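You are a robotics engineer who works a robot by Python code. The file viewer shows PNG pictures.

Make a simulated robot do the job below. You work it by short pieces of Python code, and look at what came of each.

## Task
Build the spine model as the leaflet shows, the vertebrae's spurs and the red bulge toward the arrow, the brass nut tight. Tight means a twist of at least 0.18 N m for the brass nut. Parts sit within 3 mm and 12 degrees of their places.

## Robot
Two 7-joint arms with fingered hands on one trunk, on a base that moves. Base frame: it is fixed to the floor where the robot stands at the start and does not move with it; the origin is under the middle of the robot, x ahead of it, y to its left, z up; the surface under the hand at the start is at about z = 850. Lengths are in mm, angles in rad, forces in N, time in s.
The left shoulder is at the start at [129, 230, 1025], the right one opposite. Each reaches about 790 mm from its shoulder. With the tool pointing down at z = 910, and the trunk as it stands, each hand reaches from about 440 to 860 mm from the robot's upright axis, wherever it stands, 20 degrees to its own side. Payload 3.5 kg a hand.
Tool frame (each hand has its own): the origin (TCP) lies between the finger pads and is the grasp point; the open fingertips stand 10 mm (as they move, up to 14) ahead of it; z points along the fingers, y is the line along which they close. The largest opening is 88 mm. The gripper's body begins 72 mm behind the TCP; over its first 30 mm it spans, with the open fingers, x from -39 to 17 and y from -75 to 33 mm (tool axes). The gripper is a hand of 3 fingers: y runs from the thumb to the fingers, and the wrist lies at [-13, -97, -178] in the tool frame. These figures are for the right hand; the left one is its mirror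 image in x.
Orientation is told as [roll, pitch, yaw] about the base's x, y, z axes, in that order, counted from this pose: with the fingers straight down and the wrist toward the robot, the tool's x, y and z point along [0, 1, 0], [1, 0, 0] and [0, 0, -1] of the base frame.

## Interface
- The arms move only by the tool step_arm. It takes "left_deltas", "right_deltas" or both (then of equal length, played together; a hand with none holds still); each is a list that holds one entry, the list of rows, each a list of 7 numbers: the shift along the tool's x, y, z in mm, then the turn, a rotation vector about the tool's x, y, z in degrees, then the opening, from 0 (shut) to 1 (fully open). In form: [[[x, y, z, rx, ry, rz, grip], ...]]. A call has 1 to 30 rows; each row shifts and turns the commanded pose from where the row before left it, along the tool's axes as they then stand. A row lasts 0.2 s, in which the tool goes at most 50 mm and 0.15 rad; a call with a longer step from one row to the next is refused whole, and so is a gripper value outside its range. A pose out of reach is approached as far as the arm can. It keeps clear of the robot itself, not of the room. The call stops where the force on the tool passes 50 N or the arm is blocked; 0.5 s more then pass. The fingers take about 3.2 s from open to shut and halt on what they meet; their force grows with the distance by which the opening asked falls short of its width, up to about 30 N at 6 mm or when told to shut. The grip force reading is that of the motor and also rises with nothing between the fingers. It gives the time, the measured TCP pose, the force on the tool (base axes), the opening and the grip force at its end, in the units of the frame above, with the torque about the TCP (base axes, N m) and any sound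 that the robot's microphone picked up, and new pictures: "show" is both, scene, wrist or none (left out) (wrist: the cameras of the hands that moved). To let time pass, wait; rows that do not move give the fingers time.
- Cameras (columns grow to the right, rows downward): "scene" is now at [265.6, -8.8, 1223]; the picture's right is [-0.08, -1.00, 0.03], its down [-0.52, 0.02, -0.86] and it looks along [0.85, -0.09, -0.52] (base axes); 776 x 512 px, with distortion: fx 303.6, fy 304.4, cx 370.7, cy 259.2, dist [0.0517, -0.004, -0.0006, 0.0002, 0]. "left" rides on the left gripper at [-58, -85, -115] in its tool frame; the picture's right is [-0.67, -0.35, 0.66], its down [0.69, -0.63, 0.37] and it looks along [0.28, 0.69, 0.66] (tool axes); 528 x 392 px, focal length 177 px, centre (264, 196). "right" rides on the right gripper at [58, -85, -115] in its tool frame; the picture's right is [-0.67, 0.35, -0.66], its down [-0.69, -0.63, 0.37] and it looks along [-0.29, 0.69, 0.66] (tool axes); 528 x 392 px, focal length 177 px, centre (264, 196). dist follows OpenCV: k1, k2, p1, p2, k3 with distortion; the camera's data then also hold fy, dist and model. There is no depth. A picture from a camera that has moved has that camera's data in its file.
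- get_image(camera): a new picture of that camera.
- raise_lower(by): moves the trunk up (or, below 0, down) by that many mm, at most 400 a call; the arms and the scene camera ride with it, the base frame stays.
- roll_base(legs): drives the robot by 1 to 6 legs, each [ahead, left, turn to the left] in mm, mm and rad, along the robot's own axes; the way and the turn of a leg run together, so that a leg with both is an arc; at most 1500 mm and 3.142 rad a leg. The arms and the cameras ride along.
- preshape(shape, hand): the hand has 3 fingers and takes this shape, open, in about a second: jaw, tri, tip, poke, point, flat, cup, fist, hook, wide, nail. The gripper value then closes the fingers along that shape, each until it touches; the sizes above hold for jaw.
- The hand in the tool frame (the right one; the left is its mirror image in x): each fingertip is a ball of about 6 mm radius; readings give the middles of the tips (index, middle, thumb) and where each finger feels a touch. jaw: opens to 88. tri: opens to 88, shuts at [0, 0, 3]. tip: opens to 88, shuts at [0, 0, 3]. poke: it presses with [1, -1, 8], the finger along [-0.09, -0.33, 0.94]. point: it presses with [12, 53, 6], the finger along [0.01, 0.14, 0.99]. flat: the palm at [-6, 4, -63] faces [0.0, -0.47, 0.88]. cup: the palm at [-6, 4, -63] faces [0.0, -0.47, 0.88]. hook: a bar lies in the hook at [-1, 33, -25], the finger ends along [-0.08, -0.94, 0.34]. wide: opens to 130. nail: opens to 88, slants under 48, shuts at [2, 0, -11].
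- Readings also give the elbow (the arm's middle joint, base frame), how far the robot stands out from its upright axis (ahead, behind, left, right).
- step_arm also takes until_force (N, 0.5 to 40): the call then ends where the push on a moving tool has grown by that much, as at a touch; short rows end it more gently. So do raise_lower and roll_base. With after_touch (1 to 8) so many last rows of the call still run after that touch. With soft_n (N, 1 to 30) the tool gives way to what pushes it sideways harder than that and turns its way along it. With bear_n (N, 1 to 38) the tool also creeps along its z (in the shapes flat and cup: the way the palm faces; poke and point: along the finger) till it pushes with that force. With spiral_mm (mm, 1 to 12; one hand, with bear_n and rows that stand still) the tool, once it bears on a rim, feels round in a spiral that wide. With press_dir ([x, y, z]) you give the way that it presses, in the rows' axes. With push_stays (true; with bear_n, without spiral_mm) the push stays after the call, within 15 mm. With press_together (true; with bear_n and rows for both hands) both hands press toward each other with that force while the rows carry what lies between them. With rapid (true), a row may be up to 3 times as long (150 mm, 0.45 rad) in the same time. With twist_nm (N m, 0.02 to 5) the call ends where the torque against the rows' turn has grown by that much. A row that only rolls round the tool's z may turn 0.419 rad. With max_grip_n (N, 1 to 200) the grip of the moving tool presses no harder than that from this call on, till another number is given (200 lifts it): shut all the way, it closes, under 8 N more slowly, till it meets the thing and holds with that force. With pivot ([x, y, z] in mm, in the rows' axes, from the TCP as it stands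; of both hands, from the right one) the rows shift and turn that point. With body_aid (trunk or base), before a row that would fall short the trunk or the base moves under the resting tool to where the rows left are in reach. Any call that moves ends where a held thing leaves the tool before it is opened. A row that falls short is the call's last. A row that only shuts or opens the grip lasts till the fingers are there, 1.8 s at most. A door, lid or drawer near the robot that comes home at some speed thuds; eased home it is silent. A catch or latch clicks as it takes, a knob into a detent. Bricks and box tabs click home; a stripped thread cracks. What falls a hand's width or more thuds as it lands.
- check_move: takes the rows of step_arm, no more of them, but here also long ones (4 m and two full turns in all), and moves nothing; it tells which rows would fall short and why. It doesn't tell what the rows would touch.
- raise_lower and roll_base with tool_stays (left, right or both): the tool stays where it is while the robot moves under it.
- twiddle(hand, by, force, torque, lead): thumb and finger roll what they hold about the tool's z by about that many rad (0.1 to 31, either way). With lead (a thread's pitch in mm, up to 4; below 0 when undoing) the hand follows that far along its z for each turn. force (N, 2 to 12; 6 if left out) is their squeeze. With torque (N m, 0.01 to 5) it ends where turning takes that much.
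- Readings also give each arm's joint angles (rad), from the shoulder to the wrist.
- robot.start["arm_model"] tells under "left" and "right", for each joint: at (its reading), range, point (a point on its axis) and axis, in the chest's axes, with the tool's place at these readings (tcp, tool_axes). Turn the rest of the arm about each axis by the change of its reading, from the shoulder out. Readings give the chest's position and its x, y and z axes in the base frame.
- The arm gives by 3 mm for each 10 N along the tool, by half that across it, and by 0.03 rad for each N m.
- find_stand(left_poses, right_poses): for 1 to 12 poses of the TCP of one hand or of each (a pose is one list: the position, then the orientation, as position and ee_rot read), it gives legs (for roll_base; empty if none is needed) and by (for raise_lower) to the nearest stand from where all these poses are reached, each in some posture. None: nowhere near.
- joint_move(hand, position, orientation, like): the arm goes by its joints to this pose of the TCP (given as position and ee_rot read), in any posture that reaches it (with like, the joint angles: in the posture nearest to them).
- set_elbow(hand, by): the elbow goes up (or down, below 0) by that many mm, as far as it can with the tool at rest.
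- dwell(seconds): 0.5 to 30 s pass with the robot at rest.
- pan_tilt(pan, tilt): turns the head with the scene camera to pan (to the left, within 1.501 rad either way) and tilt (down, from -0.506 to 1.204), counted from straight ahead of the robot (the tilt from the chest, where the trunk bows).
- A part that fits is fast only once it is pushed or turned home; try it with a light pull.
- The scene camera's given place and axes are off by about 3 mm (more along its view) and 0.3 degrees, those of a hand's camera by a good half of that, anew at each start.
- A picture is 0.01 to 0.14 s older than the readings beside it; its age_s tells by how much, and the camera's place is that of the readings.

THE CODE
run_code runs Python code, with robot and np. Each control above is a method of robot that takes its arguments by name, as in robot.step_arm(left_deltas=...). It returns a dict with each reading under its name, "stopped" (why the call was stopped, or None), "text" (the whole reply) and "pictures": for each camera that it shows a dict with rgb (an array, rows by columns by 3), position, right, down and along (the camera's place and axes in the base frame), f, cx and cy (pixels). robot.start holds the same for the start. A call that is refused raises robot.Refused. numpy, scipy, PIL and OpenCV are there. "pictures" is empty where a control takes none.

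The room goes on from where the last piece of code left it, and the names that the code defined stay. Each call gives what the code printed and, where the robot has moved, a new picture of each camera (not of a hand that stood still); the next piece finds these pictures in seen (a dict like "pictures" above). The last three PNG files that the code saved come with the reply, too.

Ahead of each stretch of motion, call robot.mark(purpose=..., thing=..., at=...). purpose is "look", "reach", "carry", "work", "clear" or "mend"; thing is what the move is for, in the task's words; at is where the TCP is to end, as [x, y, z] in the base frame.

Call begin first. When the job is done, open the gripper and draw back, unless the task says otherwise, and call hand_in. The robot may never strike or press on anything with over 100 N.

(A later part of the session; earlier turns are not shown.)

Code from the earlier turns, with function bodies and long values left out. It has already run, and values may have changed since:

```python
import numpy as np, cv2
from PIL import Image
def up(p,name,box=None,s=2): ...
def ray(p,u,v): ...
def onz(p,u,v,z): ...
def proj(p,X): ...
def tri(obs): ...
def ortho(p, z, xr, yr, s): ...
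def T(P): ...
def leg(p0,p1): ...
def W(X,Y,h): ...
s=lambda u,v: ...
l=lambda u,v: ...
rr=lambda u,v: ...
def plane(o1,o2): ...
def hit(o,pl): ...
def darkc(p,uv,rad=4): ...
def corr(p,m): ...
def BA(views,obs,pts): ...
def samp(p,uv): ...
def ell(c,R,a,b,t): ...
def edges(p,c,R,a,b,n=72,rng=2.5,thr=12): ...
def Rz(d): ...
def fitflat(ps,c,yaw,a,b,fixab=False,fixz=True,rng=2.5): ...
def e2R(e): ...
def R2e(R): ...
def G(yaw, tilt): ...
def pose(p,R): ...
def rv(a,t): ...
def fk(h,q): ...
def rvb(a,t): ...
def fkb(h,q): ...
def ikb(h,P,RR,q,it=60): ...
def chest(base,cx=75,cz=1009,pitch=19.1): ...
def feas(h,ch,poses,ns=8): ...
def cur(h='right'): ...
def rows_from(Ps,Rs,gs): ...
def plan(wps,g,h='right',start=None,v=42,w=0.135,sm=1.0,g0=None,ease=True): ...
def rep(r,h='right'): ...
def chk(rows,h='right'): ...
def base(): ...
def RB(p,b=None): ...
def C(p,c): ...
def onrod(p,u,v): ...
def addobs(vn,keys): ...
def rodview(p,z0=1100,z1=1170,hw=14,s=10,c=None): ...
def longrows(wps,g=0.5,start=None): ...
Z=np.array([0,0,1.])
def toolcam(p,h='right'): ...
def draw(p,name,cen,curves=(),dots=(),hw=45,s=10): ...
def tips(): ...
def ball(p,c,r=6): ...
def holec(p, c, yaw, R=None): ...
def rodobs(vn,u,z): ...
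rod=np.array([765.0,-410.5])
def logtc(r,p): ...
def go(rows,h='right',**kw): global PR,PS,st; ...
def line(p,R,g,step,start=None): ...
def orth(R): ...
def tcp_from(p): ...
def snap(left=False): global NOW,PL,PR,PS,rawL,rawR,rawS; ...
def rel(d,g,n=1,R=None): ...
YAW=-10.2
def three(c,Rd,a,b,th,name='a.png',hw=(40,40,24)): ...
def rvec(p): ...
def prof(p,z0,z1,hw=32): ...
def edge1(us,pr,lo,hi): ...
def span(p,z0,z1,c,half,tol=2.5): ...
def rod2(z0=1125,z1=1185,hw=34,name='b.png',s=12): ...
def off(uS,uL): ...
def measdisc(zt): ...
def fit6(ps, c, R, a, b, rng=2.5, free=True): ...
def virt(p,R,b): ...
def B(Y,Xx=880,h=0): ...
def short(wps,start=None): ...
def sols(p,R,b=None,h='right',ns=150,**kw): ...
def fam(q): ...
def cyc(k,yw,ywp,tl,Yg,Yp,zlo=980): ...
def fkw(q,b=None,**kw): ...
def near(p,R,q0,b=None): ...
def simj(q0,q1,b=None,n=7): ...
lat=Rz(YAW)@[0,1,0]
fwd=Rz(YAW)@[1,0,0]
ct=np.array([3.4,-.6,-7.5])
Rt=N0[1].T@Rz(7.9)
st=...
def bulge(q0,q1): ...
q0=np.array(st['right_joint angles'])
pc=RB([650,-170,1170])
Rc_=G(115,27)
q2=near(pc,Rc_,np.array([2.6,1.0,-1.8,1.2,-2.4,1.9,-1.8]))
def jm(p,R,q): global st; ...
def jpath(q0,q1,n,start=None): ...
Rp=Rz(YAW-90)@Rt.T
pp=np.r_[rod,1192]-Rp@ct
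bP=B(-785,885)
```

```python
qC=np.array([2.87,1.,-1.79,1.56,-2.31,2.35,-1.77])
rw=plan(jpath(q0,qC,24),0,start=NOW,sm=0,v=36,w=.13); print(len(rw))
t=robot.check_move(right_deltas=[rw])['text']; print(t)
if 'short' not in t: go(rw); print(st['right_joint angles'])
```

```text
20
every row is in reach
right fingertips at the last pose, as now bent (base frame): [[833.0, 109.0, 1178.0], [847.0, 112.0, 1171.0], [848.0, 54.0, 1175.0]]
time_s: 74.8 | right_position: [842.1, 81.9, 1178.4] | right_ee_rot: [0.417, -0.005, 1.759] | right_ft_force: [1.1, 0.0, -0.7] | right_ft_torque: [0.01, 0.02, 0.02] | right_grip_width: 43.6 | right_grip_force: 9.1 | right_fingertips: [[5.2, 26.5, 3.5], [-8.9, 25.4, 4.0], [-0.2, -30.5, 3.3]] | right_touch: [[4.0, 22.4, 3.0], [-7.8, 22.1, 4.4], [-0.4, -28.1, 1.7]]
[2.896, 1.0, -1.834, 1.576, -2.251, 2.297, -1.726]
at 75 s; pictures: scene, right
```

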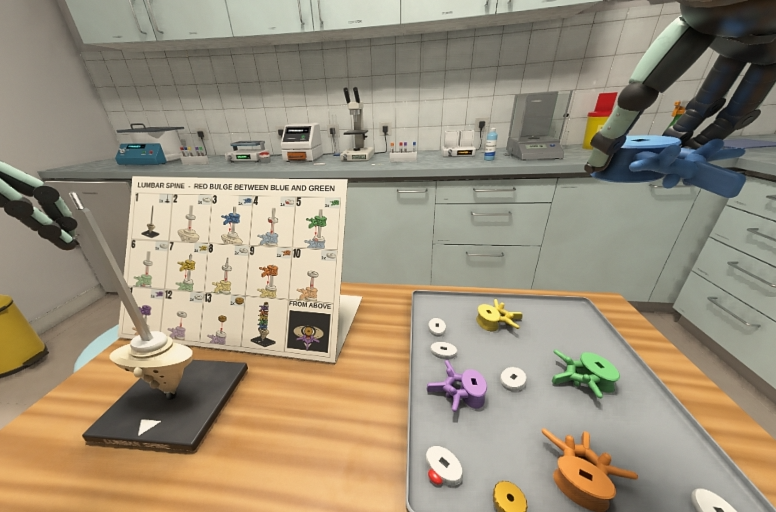

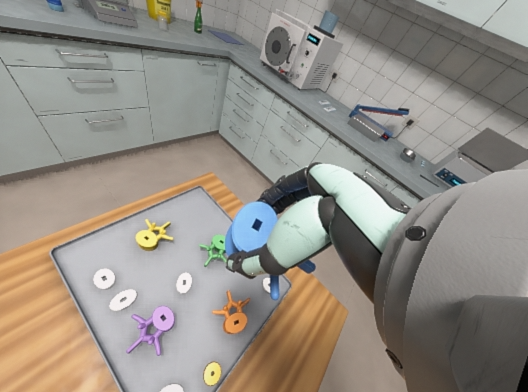

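```python
st=robot.roll_base(legs=[leg(base(),bP)]); print(T(base()),base(),st['stopped']); snap(True)
c=NOW[0]+NOW[1]@ct; h=holec(PR,c,0,NOW[1]@Rt); print(NOW[0],h,NOW[1].T@(h[0]-NOW[0]))
cs,Rf=fit6([PR],[h[0]],NOW[1]@Rt,25,18)
Rp=Rz(YAW-90)@Rt.T; pp=np.r_[rod,1194]-Rp@ct; print(pp,R2e(Rp))
rw=plan([(pp+lat*50+3*Z,Rp),(pp,Rp)],0,start=NOW,v=25); t=robot.check_move(right_deltas=[rw])['text']; print(t)
if 'short' not in t:
    go(rw); snap(True); print(NOW[0],R2e(NOW[1])); three(NOW[0]+NOW[1]@ct,NOW[1]@Rt,26,18.5,25.5,hw=(48,48,20)); rod2(1140,1200)
```

```text
[ 887.58 -774.93] (1283.8, -546.3, 2.955) None
[ 775.28 -299.35 1178.32] (array([ 775.42, -300.06, 1186.56]), np.float64(0.21556123113884487), array([9.89, 5.9 ])) [ 3.32 -0.71 -7.54]
turn about base x,y,z [ 1.   -3.99  4.88] shifts [-0.05 -0.58  1.16] [64] 0.17378939069918656
[ 765.19 -409.97 1185.76] [0.41 0.01 1.39]
every row is in reach
right fingertips at the last pose, as now bent (base frame): [[763.0, -387.0, 1185.0], [776.0, -389.0, 1179.0], [758.0, -444.0, 1183.0]]
time_s: 79.0 | right_position: [764.9, -413.9, 1185.8] | right_ee_rot: [0.421, 0.002, 1.394] | right_ft_force: [0.0, -0.6, 0.2] | right_ft_torque: [-0.02, 0.0, 0.01] | right_grip_width: 44.3 | right_grip_force: 8.8 | right_fingertips: [[5.2, 26.5, 3.5], [-8.3, 25.6, 3.0], [-0.2, -30.5, 3.3]] | right_touch: [[4.2, 22.6, 2.9], [-8.0, 22.1, 2.9], [-0.6, -26.9, 2.2]]
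[ 764.84 -413.75 1185.06] [0.42 0.   1.4 ]
at 79 s; pictures: scene, right, left, a.png, b.png
```

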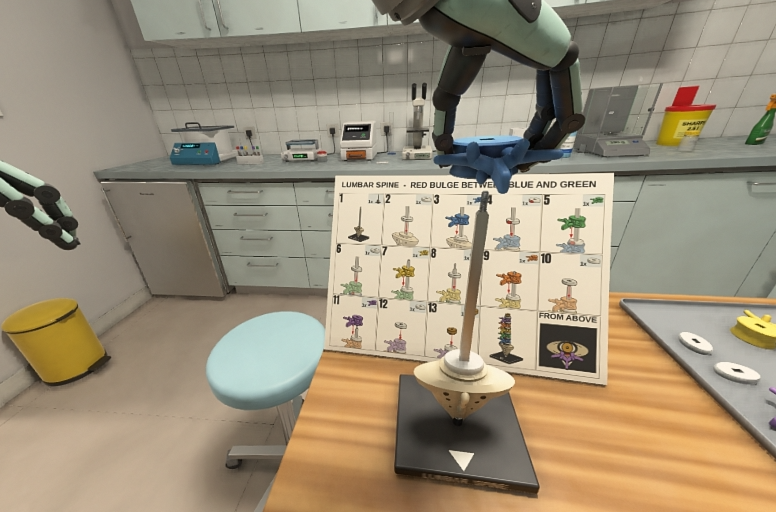

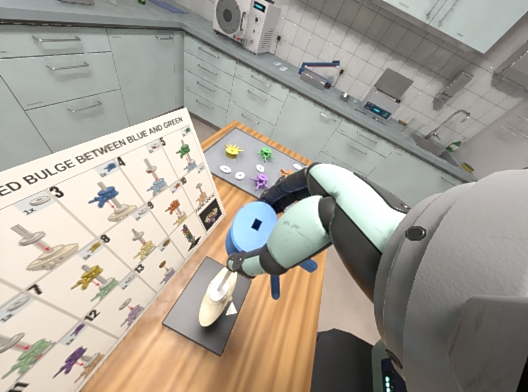

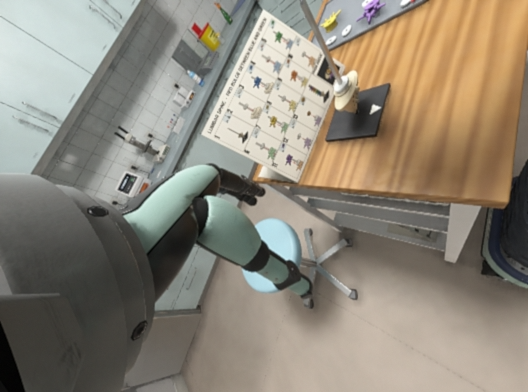

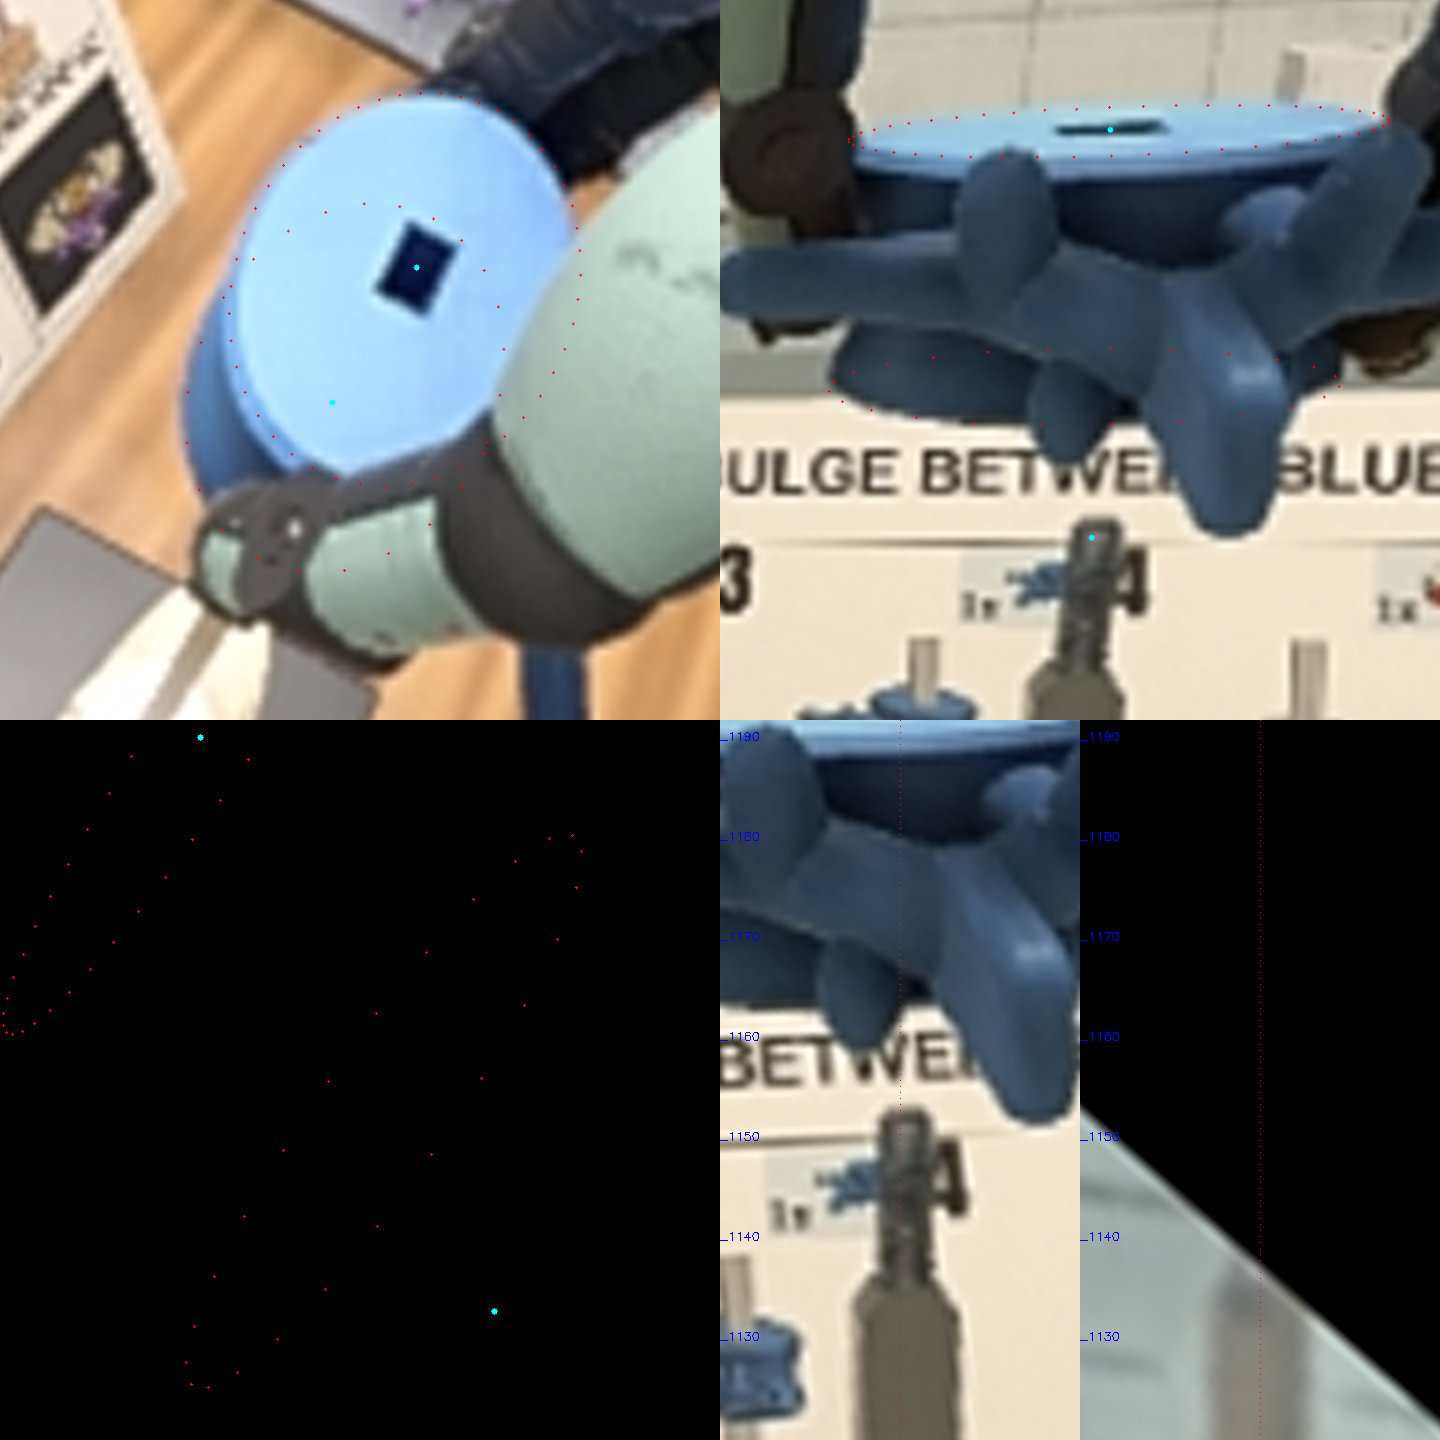

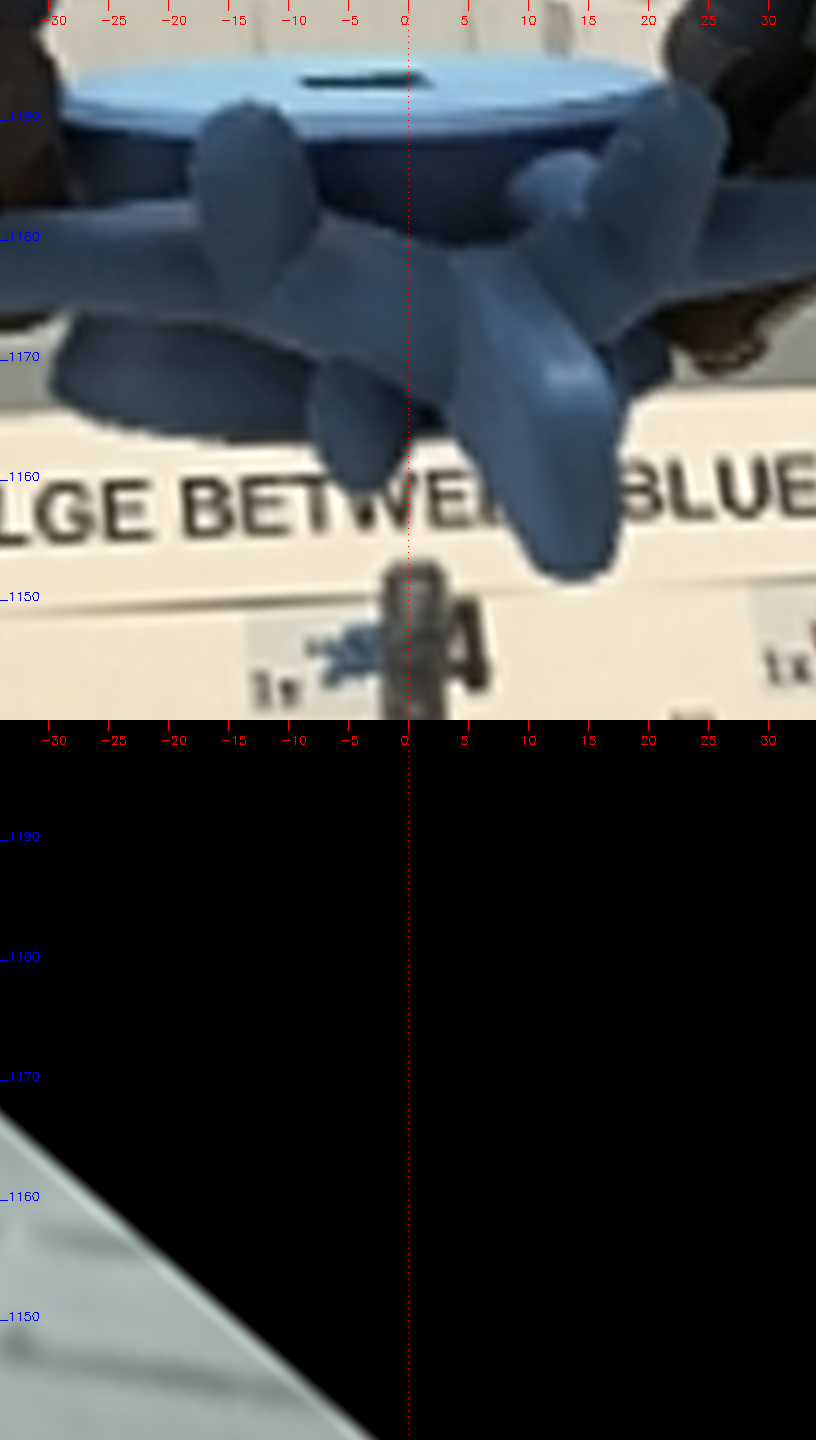

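```python
hd=np.degrees(base()[2]); tgt=RB([435,275,1120])
rw=plan([(tgt,G(hd-72,0))],1,'left'); t=robot.check_move(left_deltas=[rw])['text']; print(t)
if 'short' not in t:
    robot.mark(purpose="look",thing="the rod's top",at=list(map(float,tgt)))
    go(rw,'left'); snap(True); three(NOW[0]+NOW[1]@ct,NOW[1]@Rt,26,18.5,25.5,hw=(48,48,20)); rod2(1140,1200)
    print(rvec(PS),rvec(PL),rvec(PR))
```

```text
left hand would fall short: row 3, 4, 5, 6 (row 3: joint 5 at its end (1 is at the shoulder); short by 4.0 mm and 0.052 rad; another posture of the arm reaches the last pose; with body_aid the robot looks for a place from which the rows are in reach)
left fingertips at the last pose, as now bent (base frame): [[804.0, -685.0, 1118.0], [790.0, -686.0, 1117.0], [812.0, -784.0, 1119.0]]
at 79 s; pictures: scene
```

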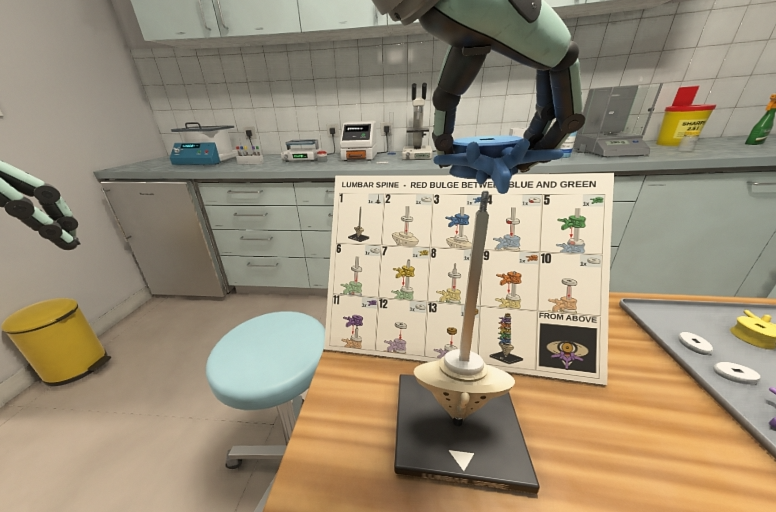

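```python
pl,Rl=cur('left'); tl_,Rcl=toolcam(rawL,'left')
def lcam(p,R):
    q=dict(rawL); q['position']=p+R@tl_; q['right'],q['down'],q['along']=(R@Rcl).T; return q
for pos,yw,tl in (([440,265,1130],-50,0),([440,265,1130],-55,0),([440,265,1130],-45,-15),([440,265,1130],-55,-12),([435,265,1130],-60,8),([440,265,1130],-35,-20)):
    p_,R_=RB(pos),G(hd+yw,tl); q=lcam(p_,R_)
    print(pos,yw,tl,proj(q,np.r_[rod,1150]),proj(q,np.r_[rod+[30,0],1200]),robot.check_move(left_deltas=[plan([(p_,R_)],1,'left')])['text'][:110].split('\n')[0])
```

```text
[440, 265, 1130] -50 0 [248.49  52.85] [238.53   5.59] every row is in reach
[440, 265, 1130] -55 0 [237.67  65.59] [226.35  22.5 ] every row is in reach
[440, 265, 1130] -45 -15 [274.9  60. ] [279.19  14.51] left hand would fall short: row 3 (row 3: joint 5 at its end (1 is at the shoulder); short by 18.0 mm and 0.08
[440, 265, 1130] -55 -12 [246.47  73.86] [244.23  32.54] left hand would fall short: row 3, 4, 5 (row 3: joint 5 at its end (1 is at the shoulder); short by 15.0 mm an
[435, 265, 1130] -60 8 [221.22  77.37] [203.09  39.56] every row is in reach
[440, 265, 1130] -35 -20 [308.72  54.52] [322.45   6.62] every row is in reach
at 79 s; pictures: scene
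```

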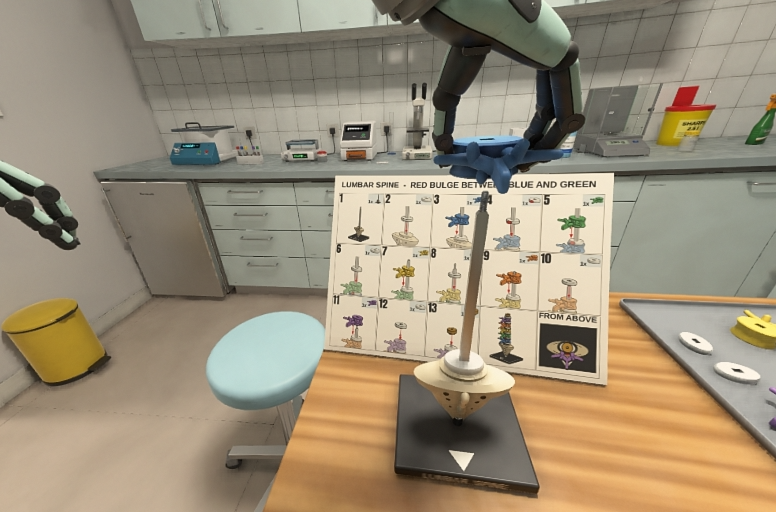

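```python
tgt=RB([435,265,1130])
robot.mark(purpose="look",thing="the rod's top",at=list(map(float,tgt)))
go(plan([(tgt,G(hd-55,0))],1,'left'),'left'); snap(True); three(NOW[0]+NOW[1]@ct,NOW[1]@Rt,26,18.5,25.5,hw=(48,48,30)); rod2(1140,1200)
print(rvec(PS),rvec(PL),rvec(PR),NOW[0])
```

```text
time_s: 80.1 | left_position: [807.9, -725.3, 1129.3] | left_ee_rot: [-0.005, -0.003, 2.001] | left_ft_force: [0.9, -0.7, 0.3] | left_ft_torque: [-0.01, 0.01, -0.04] | left_grip_width: 87.5 | left_grip_force: 0.0 | left_fingertips: [[-5.1, 49.3, 2.3], [8.2, 49.9, 3.1], [0.0, -50.0, 0.9]]
[0.38 0.92 0.  ] [0.94 0.34 0.  ] [ 0.98 -0.22  0.  ] [ 764.32 -413.77 1184.73]
at 80 s; pictures: scene, left, a.png, b.png
```

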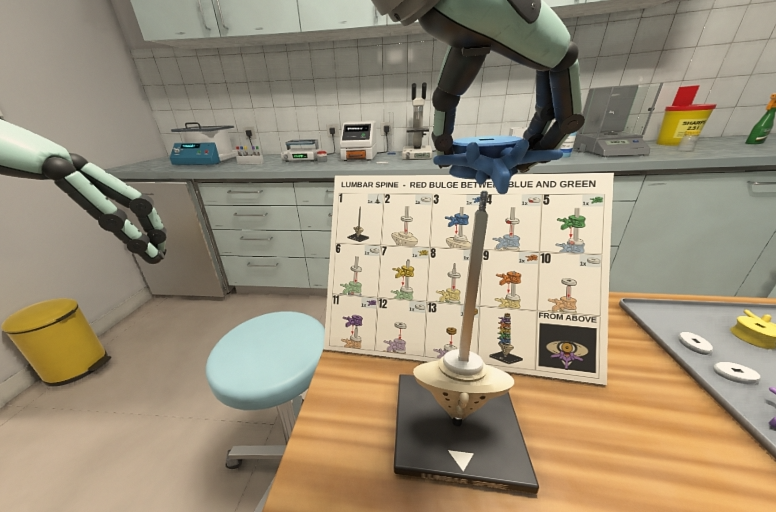

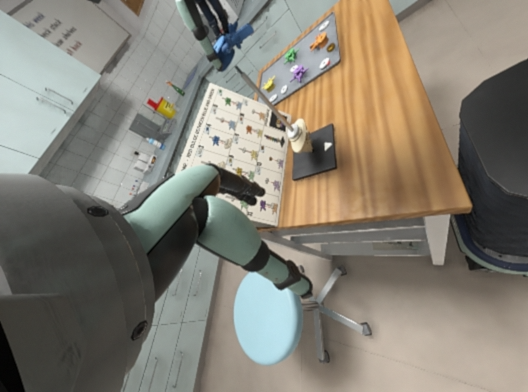

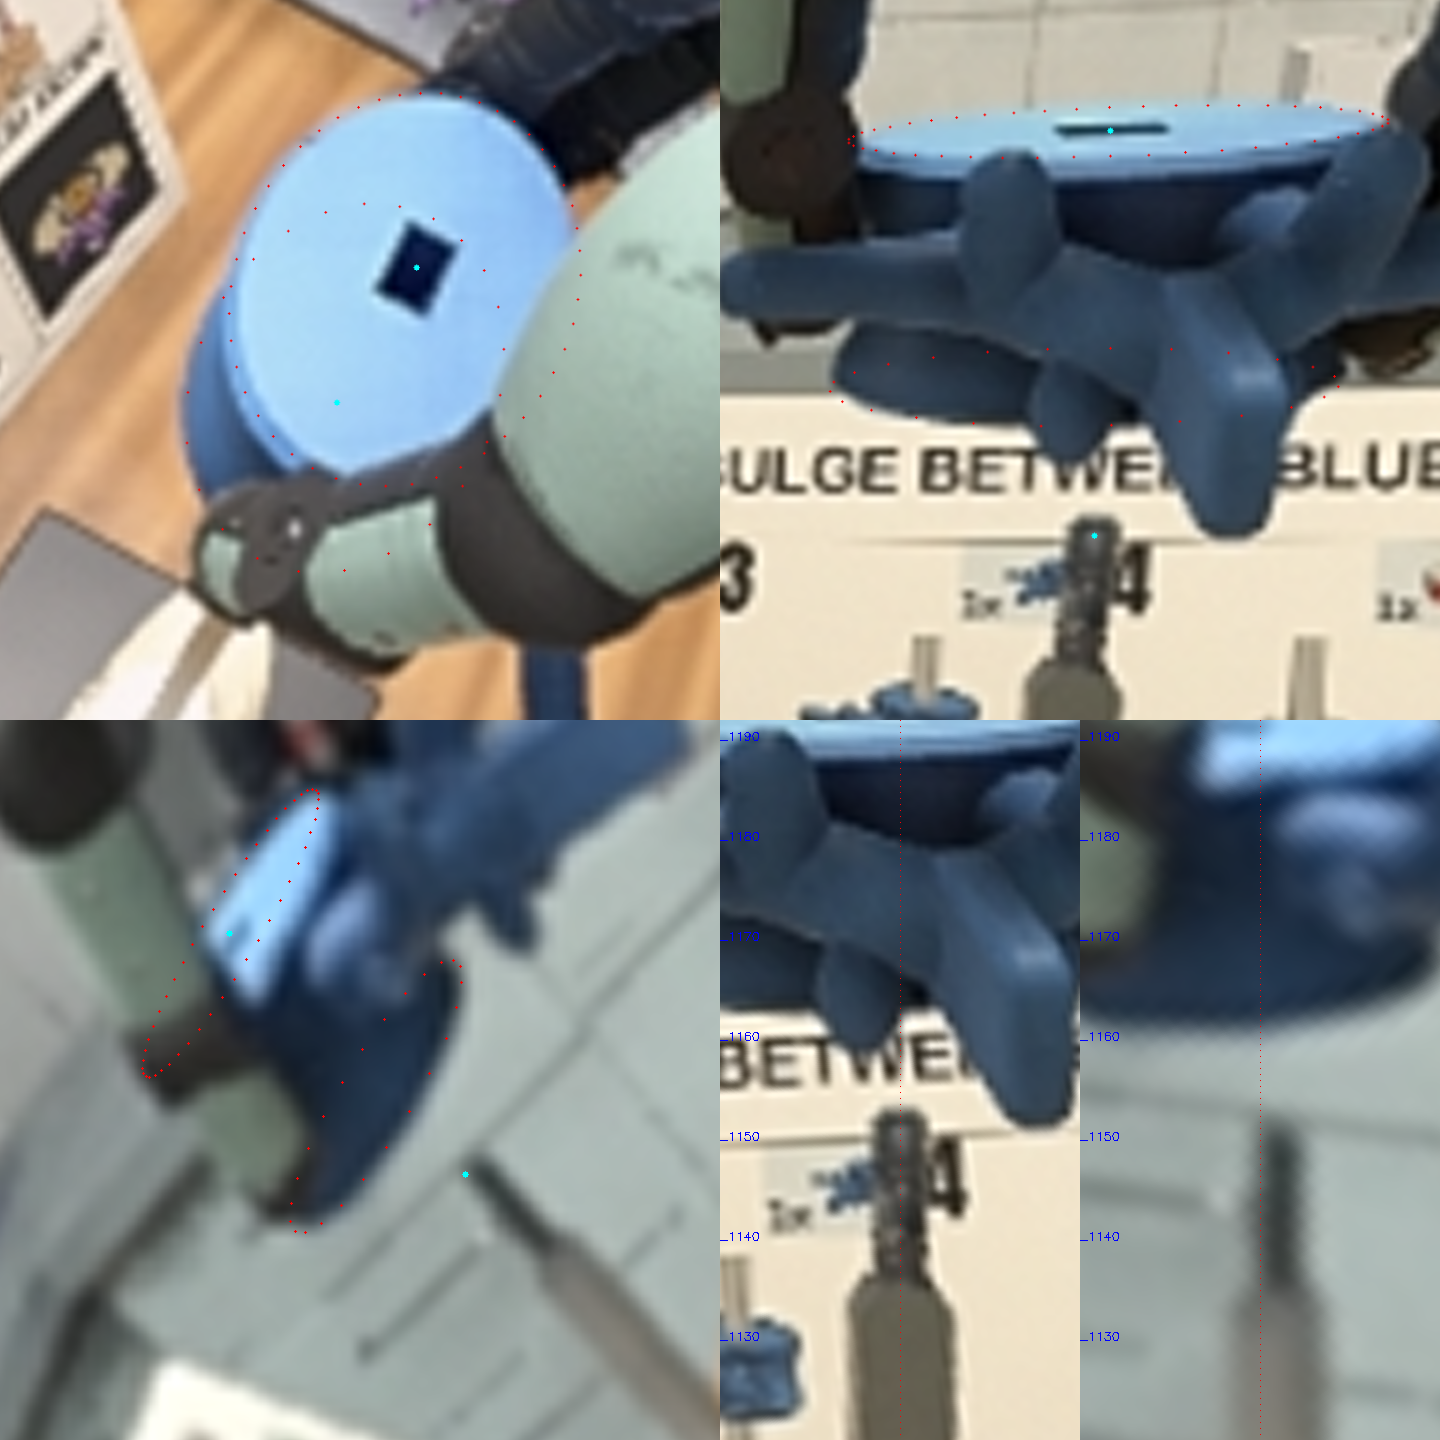

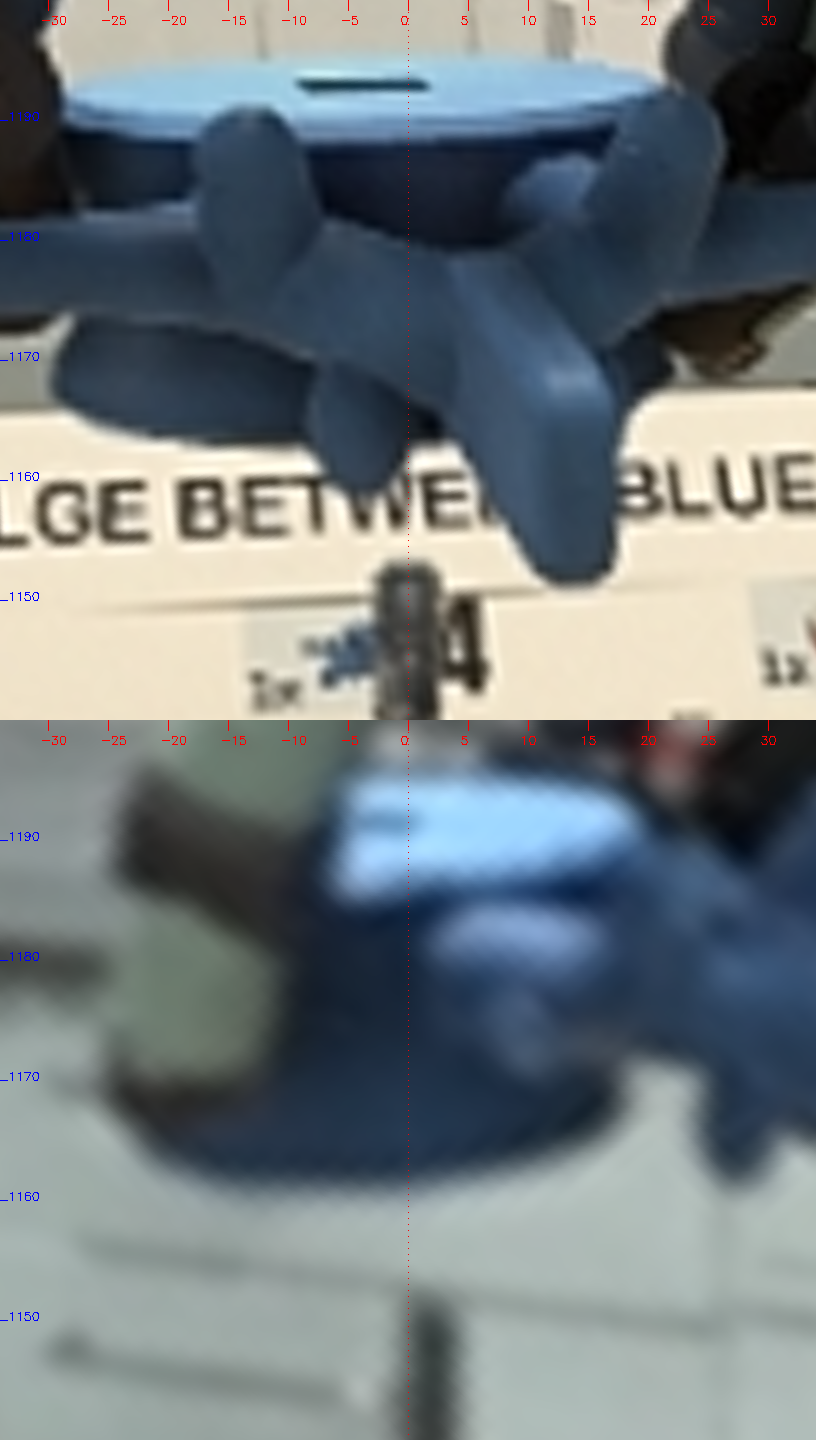

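```python
def halfw(p,a,b):
    r_=rvec(p); return np.hypot(a*(r_@lat),b*(r_@fwd))
print('half widths',halfw(PS,26.3,18.8),halfw(PL,26.3,18.8))
print('S stud',span(PS,1138,1143,0,2.6,1.3),'rod',span(PS,1120,1130,0,5.2,1.5),'rim',span(PS,1168,1169.5,-3.8,26,1.5))
print('L stud',span(PL,1138,1149,2,2.5,1.8),'rod',span(PL,1115,1130,2,4.6,2),span(PL,1000,1060,1,4.6,2.5),'rim',edge1(*prof(PL,1168,1169.5),15,21))
for z0,z1 in ((975,990),(990,1005),(1005,1020)): print('R rod',span(PR,z0,z1,0,2.6,3))
c=NOW[0]+NOW[1]@ct; h=holec(PR,c,0,NOW[1]@Rt); print(h,(h[0][:2]-rod)@rvec(PR)[:2])
Image.fromarray(np.hstack([rodview(PR,940,1200,25,5),rodview(PL,940,1200,25,5),rodview(PS,940,1200,25,5)])).save('a.png')
```

```text
half widths 26.00748103837142 20.91505189674771
S stud (np.float64(-0.05), np.float64(5.5)) rod (np.float64(0.2), np.float64(10.6)) rim (np.float64(-3.85), np.float64(51.9))
L stud (np.float64(1.85), np.float64(4.7)) rod (np.float64(1.85), np.float64(9.9)) (np.float64(1.05), np.float64(11.9)) rim 18.00000000000071
R rod (np.float64(1.7), np.float64(6.2))
R rod (np.float64(1.8), np.float64(6.2))
R rod (np.float64(1.55), np.float64(5.9))
(array([ 764.25, -414.45, 1192.96]), np.float64(0.32219529931005375), array([9.89, 5.89])) 0.1361891392805469
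at 80 s; pictures: a.png
```

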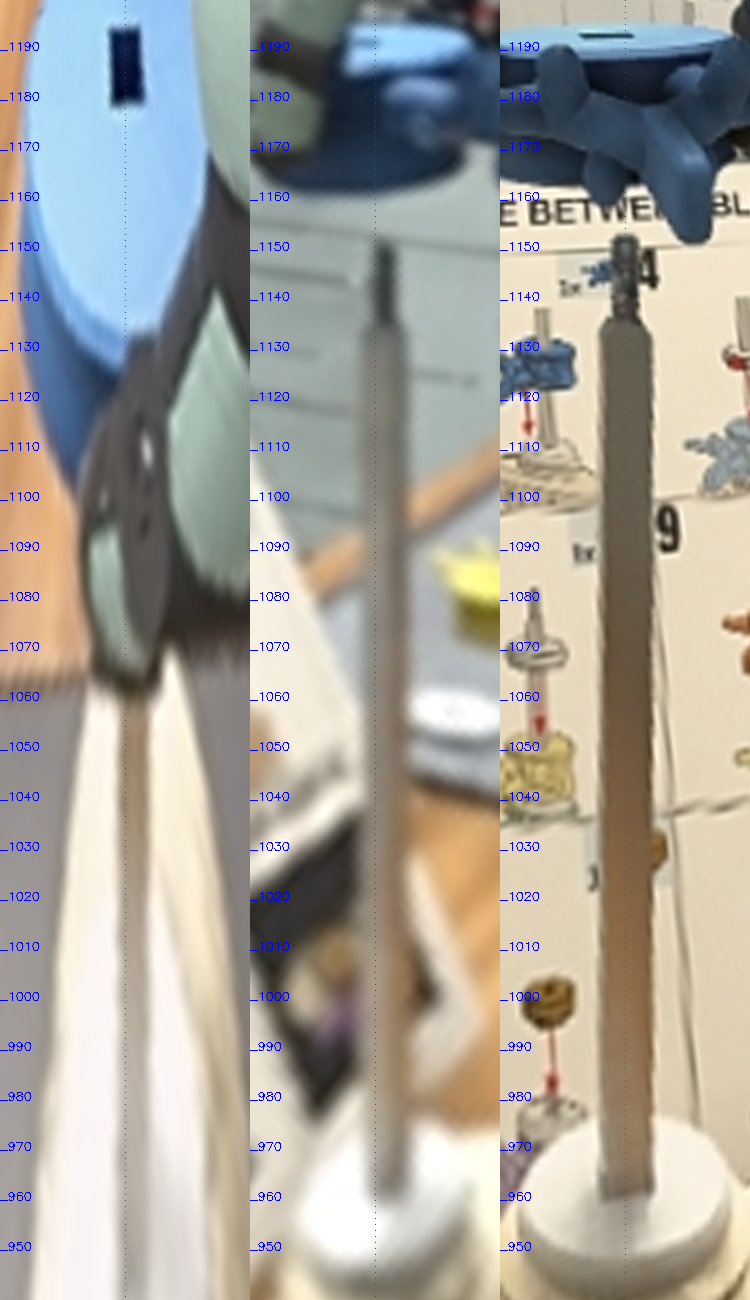

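```python
def measvert(zb,a,b,zr=(980,1040)):
    sS=span(PS,1120,1130,0,5.2,1.8)[0]; sS2=span(PS,1138,1143,0,2.6,1.5)[0]; rS=span(PS,zb+.5,zb+2,0,halfw(PS,a,b),4.5)
    sL=span(PL,1137,1146,1,2.5,2.4); rL=edge1(*prof(PL,zb+.5,zb+2),halfw(PL,a,b)-5,halfw(PL,a,b)+4)-halfw(PL,a,b)+.4
    c=NOW[0]+NOW[1]@ct; h=holec(PR,c,0,NOW[1]@Rt); rR=span(PR,*zr,0,2.9,3); uR=(h[0][:2]-rod)@rvec(PR)[:2]-rR[0]
    o=off(rS[0]-(sS+sS2)/2,rL-sL[0]); o3=np.r_[o,0]
    print('S',sS,sS2,np.array(rS),'L',np.array(sL),round(rL,2),'R rod',np.array(rR),'| fwd,lat from S+L',round(o3@fwd,2),round(o3@lat,2),'| R',round(uR,2),'| abs',round((h[0]-np.r_[rod,0])@fwd,2),round((h[0]-np.r_[rod,0])@lat,2),'ztop',h[0][2].round(1),'yaw',round(h[1]+np.degrees(np.arctan2(*(NOW[1]@Rt)[1::-1,0]))%180-(YAW+90),1))
robot.mark(purpose="carry",thing="the blue vertebra",at=[765,-410.5,980])
go(rel(2.8*fwd+3.3*lat-11*Z,0,3)); snap(True); print(NOW[0]); measvert(1156.5,26.3,18.8); rod2(1130,1190)
```

```text
time_s: 81.1 | right_position: [767.5, -409.9, 1175.3] | right_ee_rot: [0.421, 0.001, 1.396] | right_ft_force: [-0.1, 0.6, -0.5] | right_ft_torque: [0.02, -0.04, 0.04] | right_grip_width: 44.3 | right_grip_force: 9.1 | right_fingertips: [[5.2, 26.5, 3.5], [-8.3, 25.6, 3.0], [-0.2, -30.5, 3.3]] | right_touch: [[4.8, 23.3, 3.4], [-8.5, 21.9, 3.2], [-1.2, -26.7, 1.8]]
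[ 767.11 -409.84 1174.76]
S 0.3 -0.05 [ 0.25 51.7 ] L [0.9 4.8] 0.49 R rod [0.95 5.7 ] | fwd,lat from S+L -0.63 0.26 | R 1.03 | abs 1.99 0.3 ztop 1183.0 yaw 0.4
at 81 s; pictures: scene, right, b.png
```

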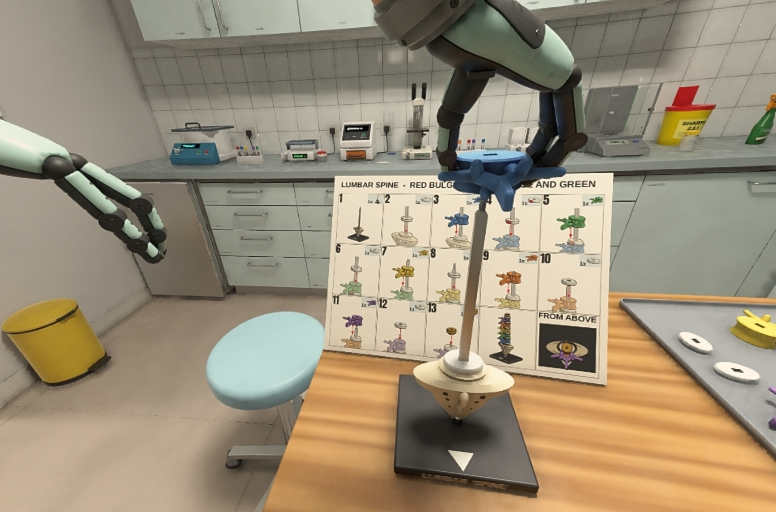

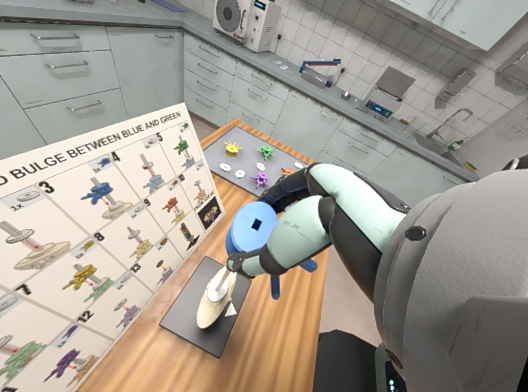

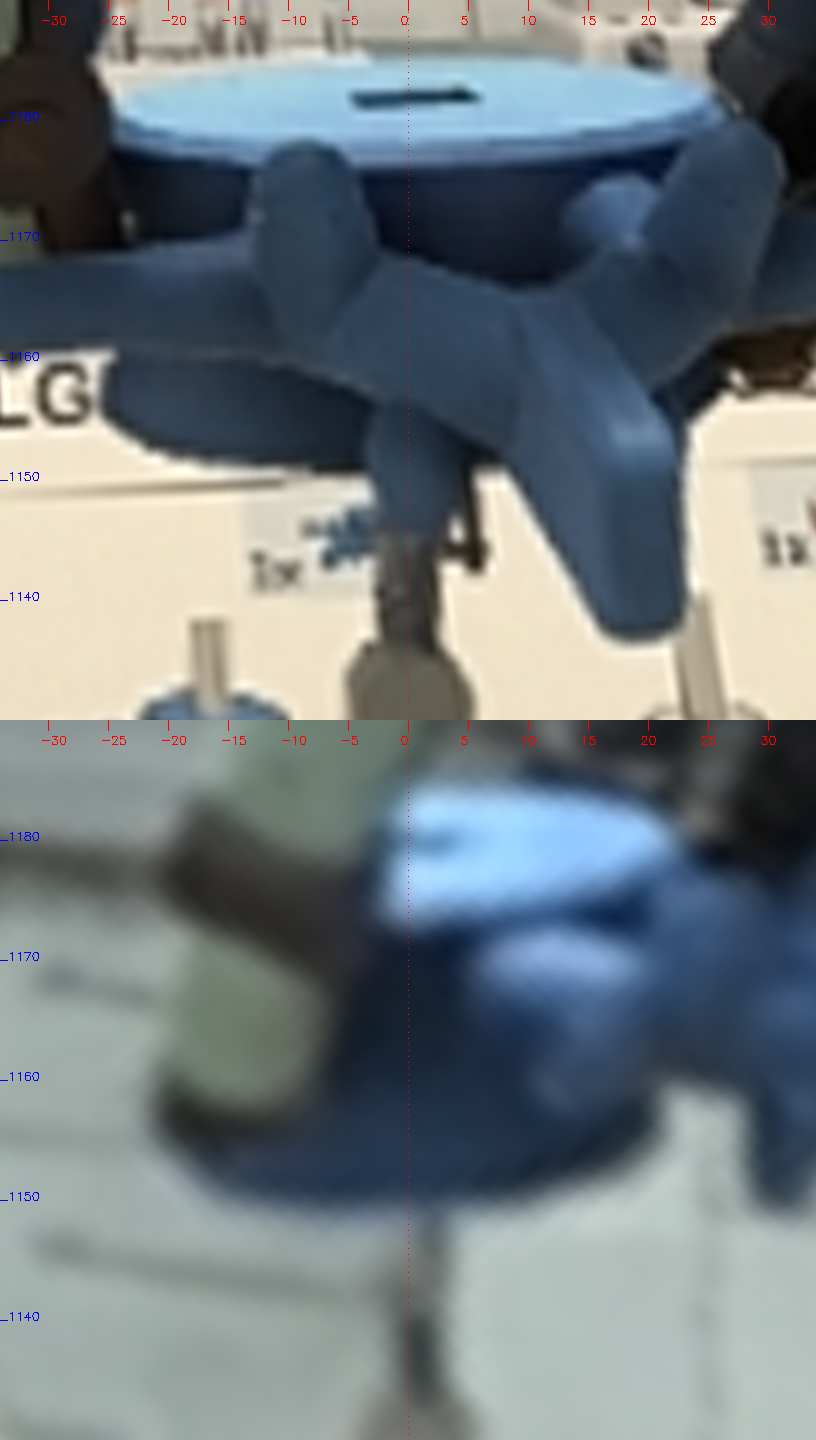

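```python
N1=NOW
go(rel(-.2*lat-9*Z,0,6)+rel(-9*Z,0,4),until_force=3.5); snap(True); print(NOW[0],NOW[0]-N1[0]); zb=1156.5+NOW[0][2]-N1[0][2]; rod2(int(zb-20),int(zb+40))
print(span(PL,1105,1125,1,4.9,2.5),span(PS,1100,1115,0,5.2,1.8))
```

```text
time_s: 83.5 | right_position: [768.7, -410.1, 1156.1] | right_ee_rot: [0.421, 0.001, 1.394] | right_ft_force: [-0.8, 0.0, -0.4] | right_ft_torque: [0.01, -0.02, 0.02] | right_grip_width: 44.0 | right_grip_force: 9.0 | right_fingertips: [[5.2, 26.5, 3.5], [-8.3, 25.6, 3.0], [-0.2, -30.5, 3.3]] | right_touch: [[4.2, 23.6, 3.0], [-7.9, 22.5, 3.2], [-0.9, -26.7, 3.3]]
[ 767.21 -412.46 1156.16] [  0.1   -2.63 -18.6 ]
(np.float64(0.7), np.float64(9.8)) (np.float64(0.45), np.float64(10.1))
at 84 s; pictures: scene, right, b.png
```

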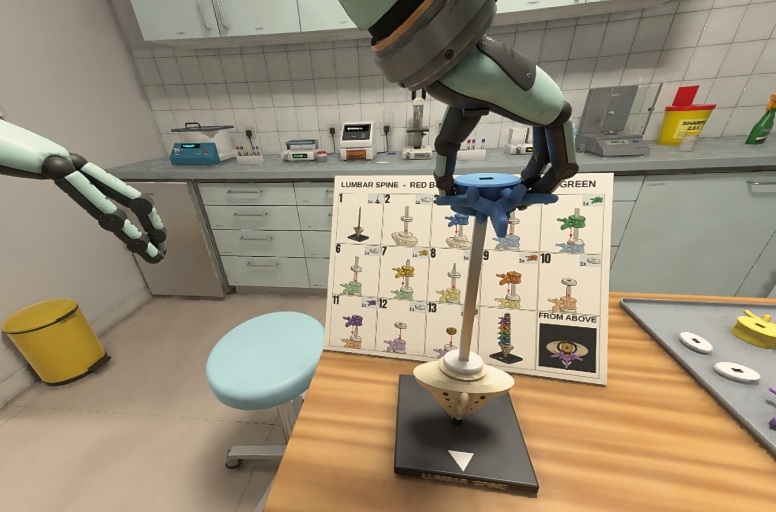

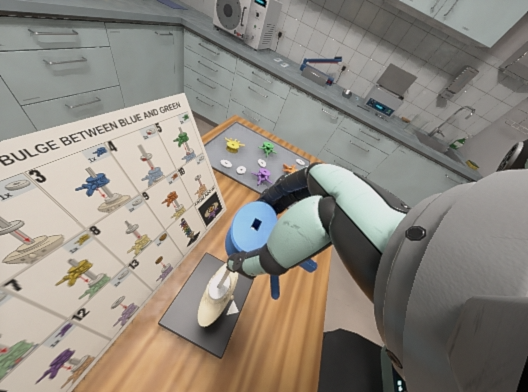

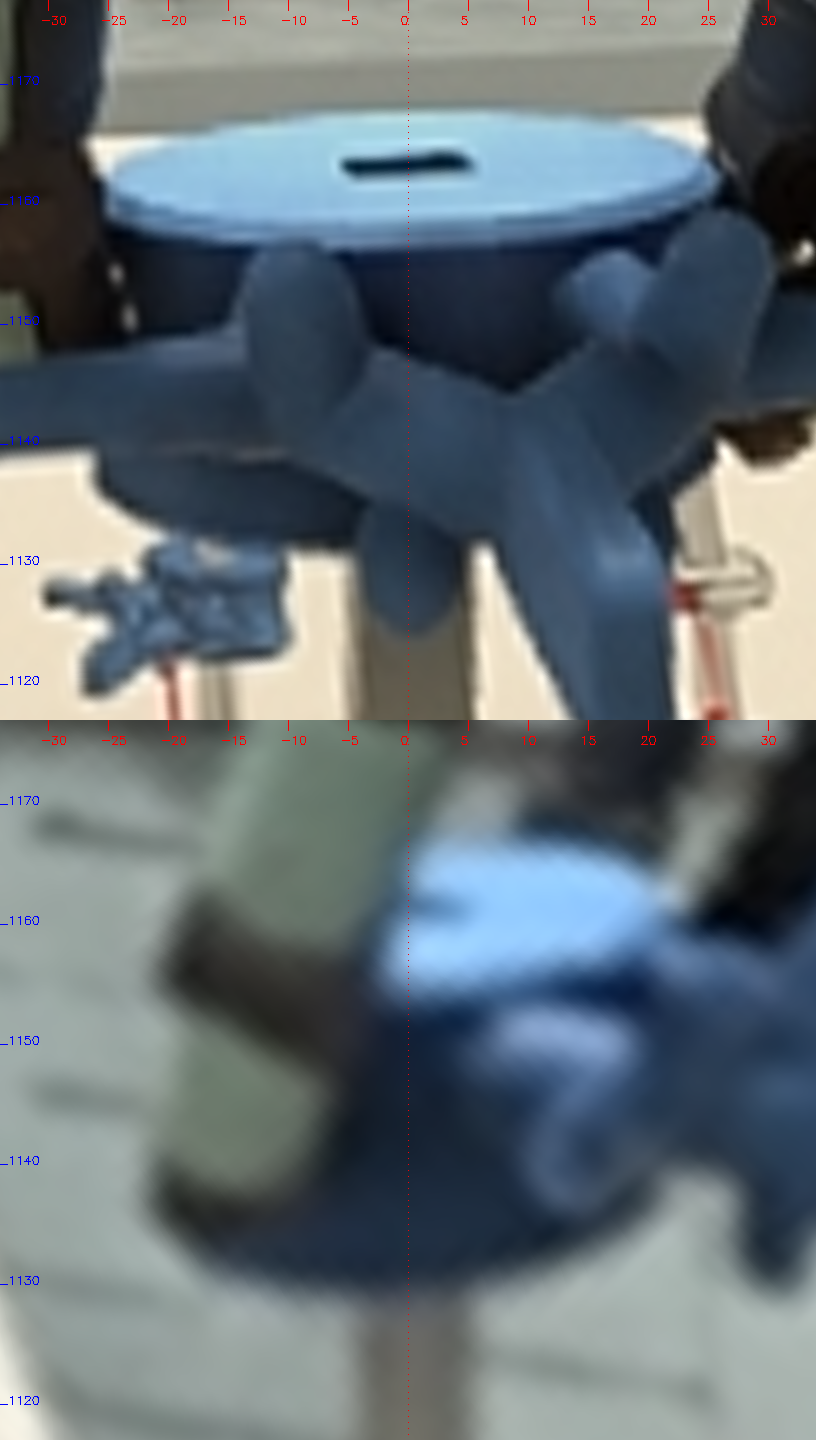

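```python
N1=NOW
go(rel(.5*lat-2*Z,0,1)+rel(-12*Z,0,5)+rel(-40*Z,0,8),until_force=4); snap(True); print(NOW[0],NOW[0]-N1[0]); zb=1138+NOW[0][2]-N1[0][2]; rod2(int(zb-10),int(zb+50))
print(span(PL,1137,1146,1,2.5,2.4),span(PS,1138,1143,0,2.6,1.5)); draw(PR,'a.png',NOW[0],[],[],hw=60,s=7);
```

```text
time_s: 86.8 | right_position: [767.3, -409.9, 1102.5] | right_ee_rot: [0.421, 0.001, 1.396] | right_ft_force: [-1.2, -1.0, 0.4] | right_ft_torque: [-0.04, 0.01, -0.01] | right_grip_width: 45.2 | right_grip_force: 8.7 | right_fingertips: [[5.2, 26.5, 3.5], [-8.3, 25.6, 3.0], [-0.1, -31.9, 2.8]] | right_touch: [[4.3, 23.3, 2.4], [-7.8, 22.0, 2.6], [-0.8, -27.9, 2.8]]
[ 768.11 -410.32 1103.33] [  0.89   2.14 -52.83]
(np.float64(2.45), np.float64(3.3)) (np.float64(0.0), np.float64(5.4))
at 87 s; pictures: scene, right, b.png, a.png
```

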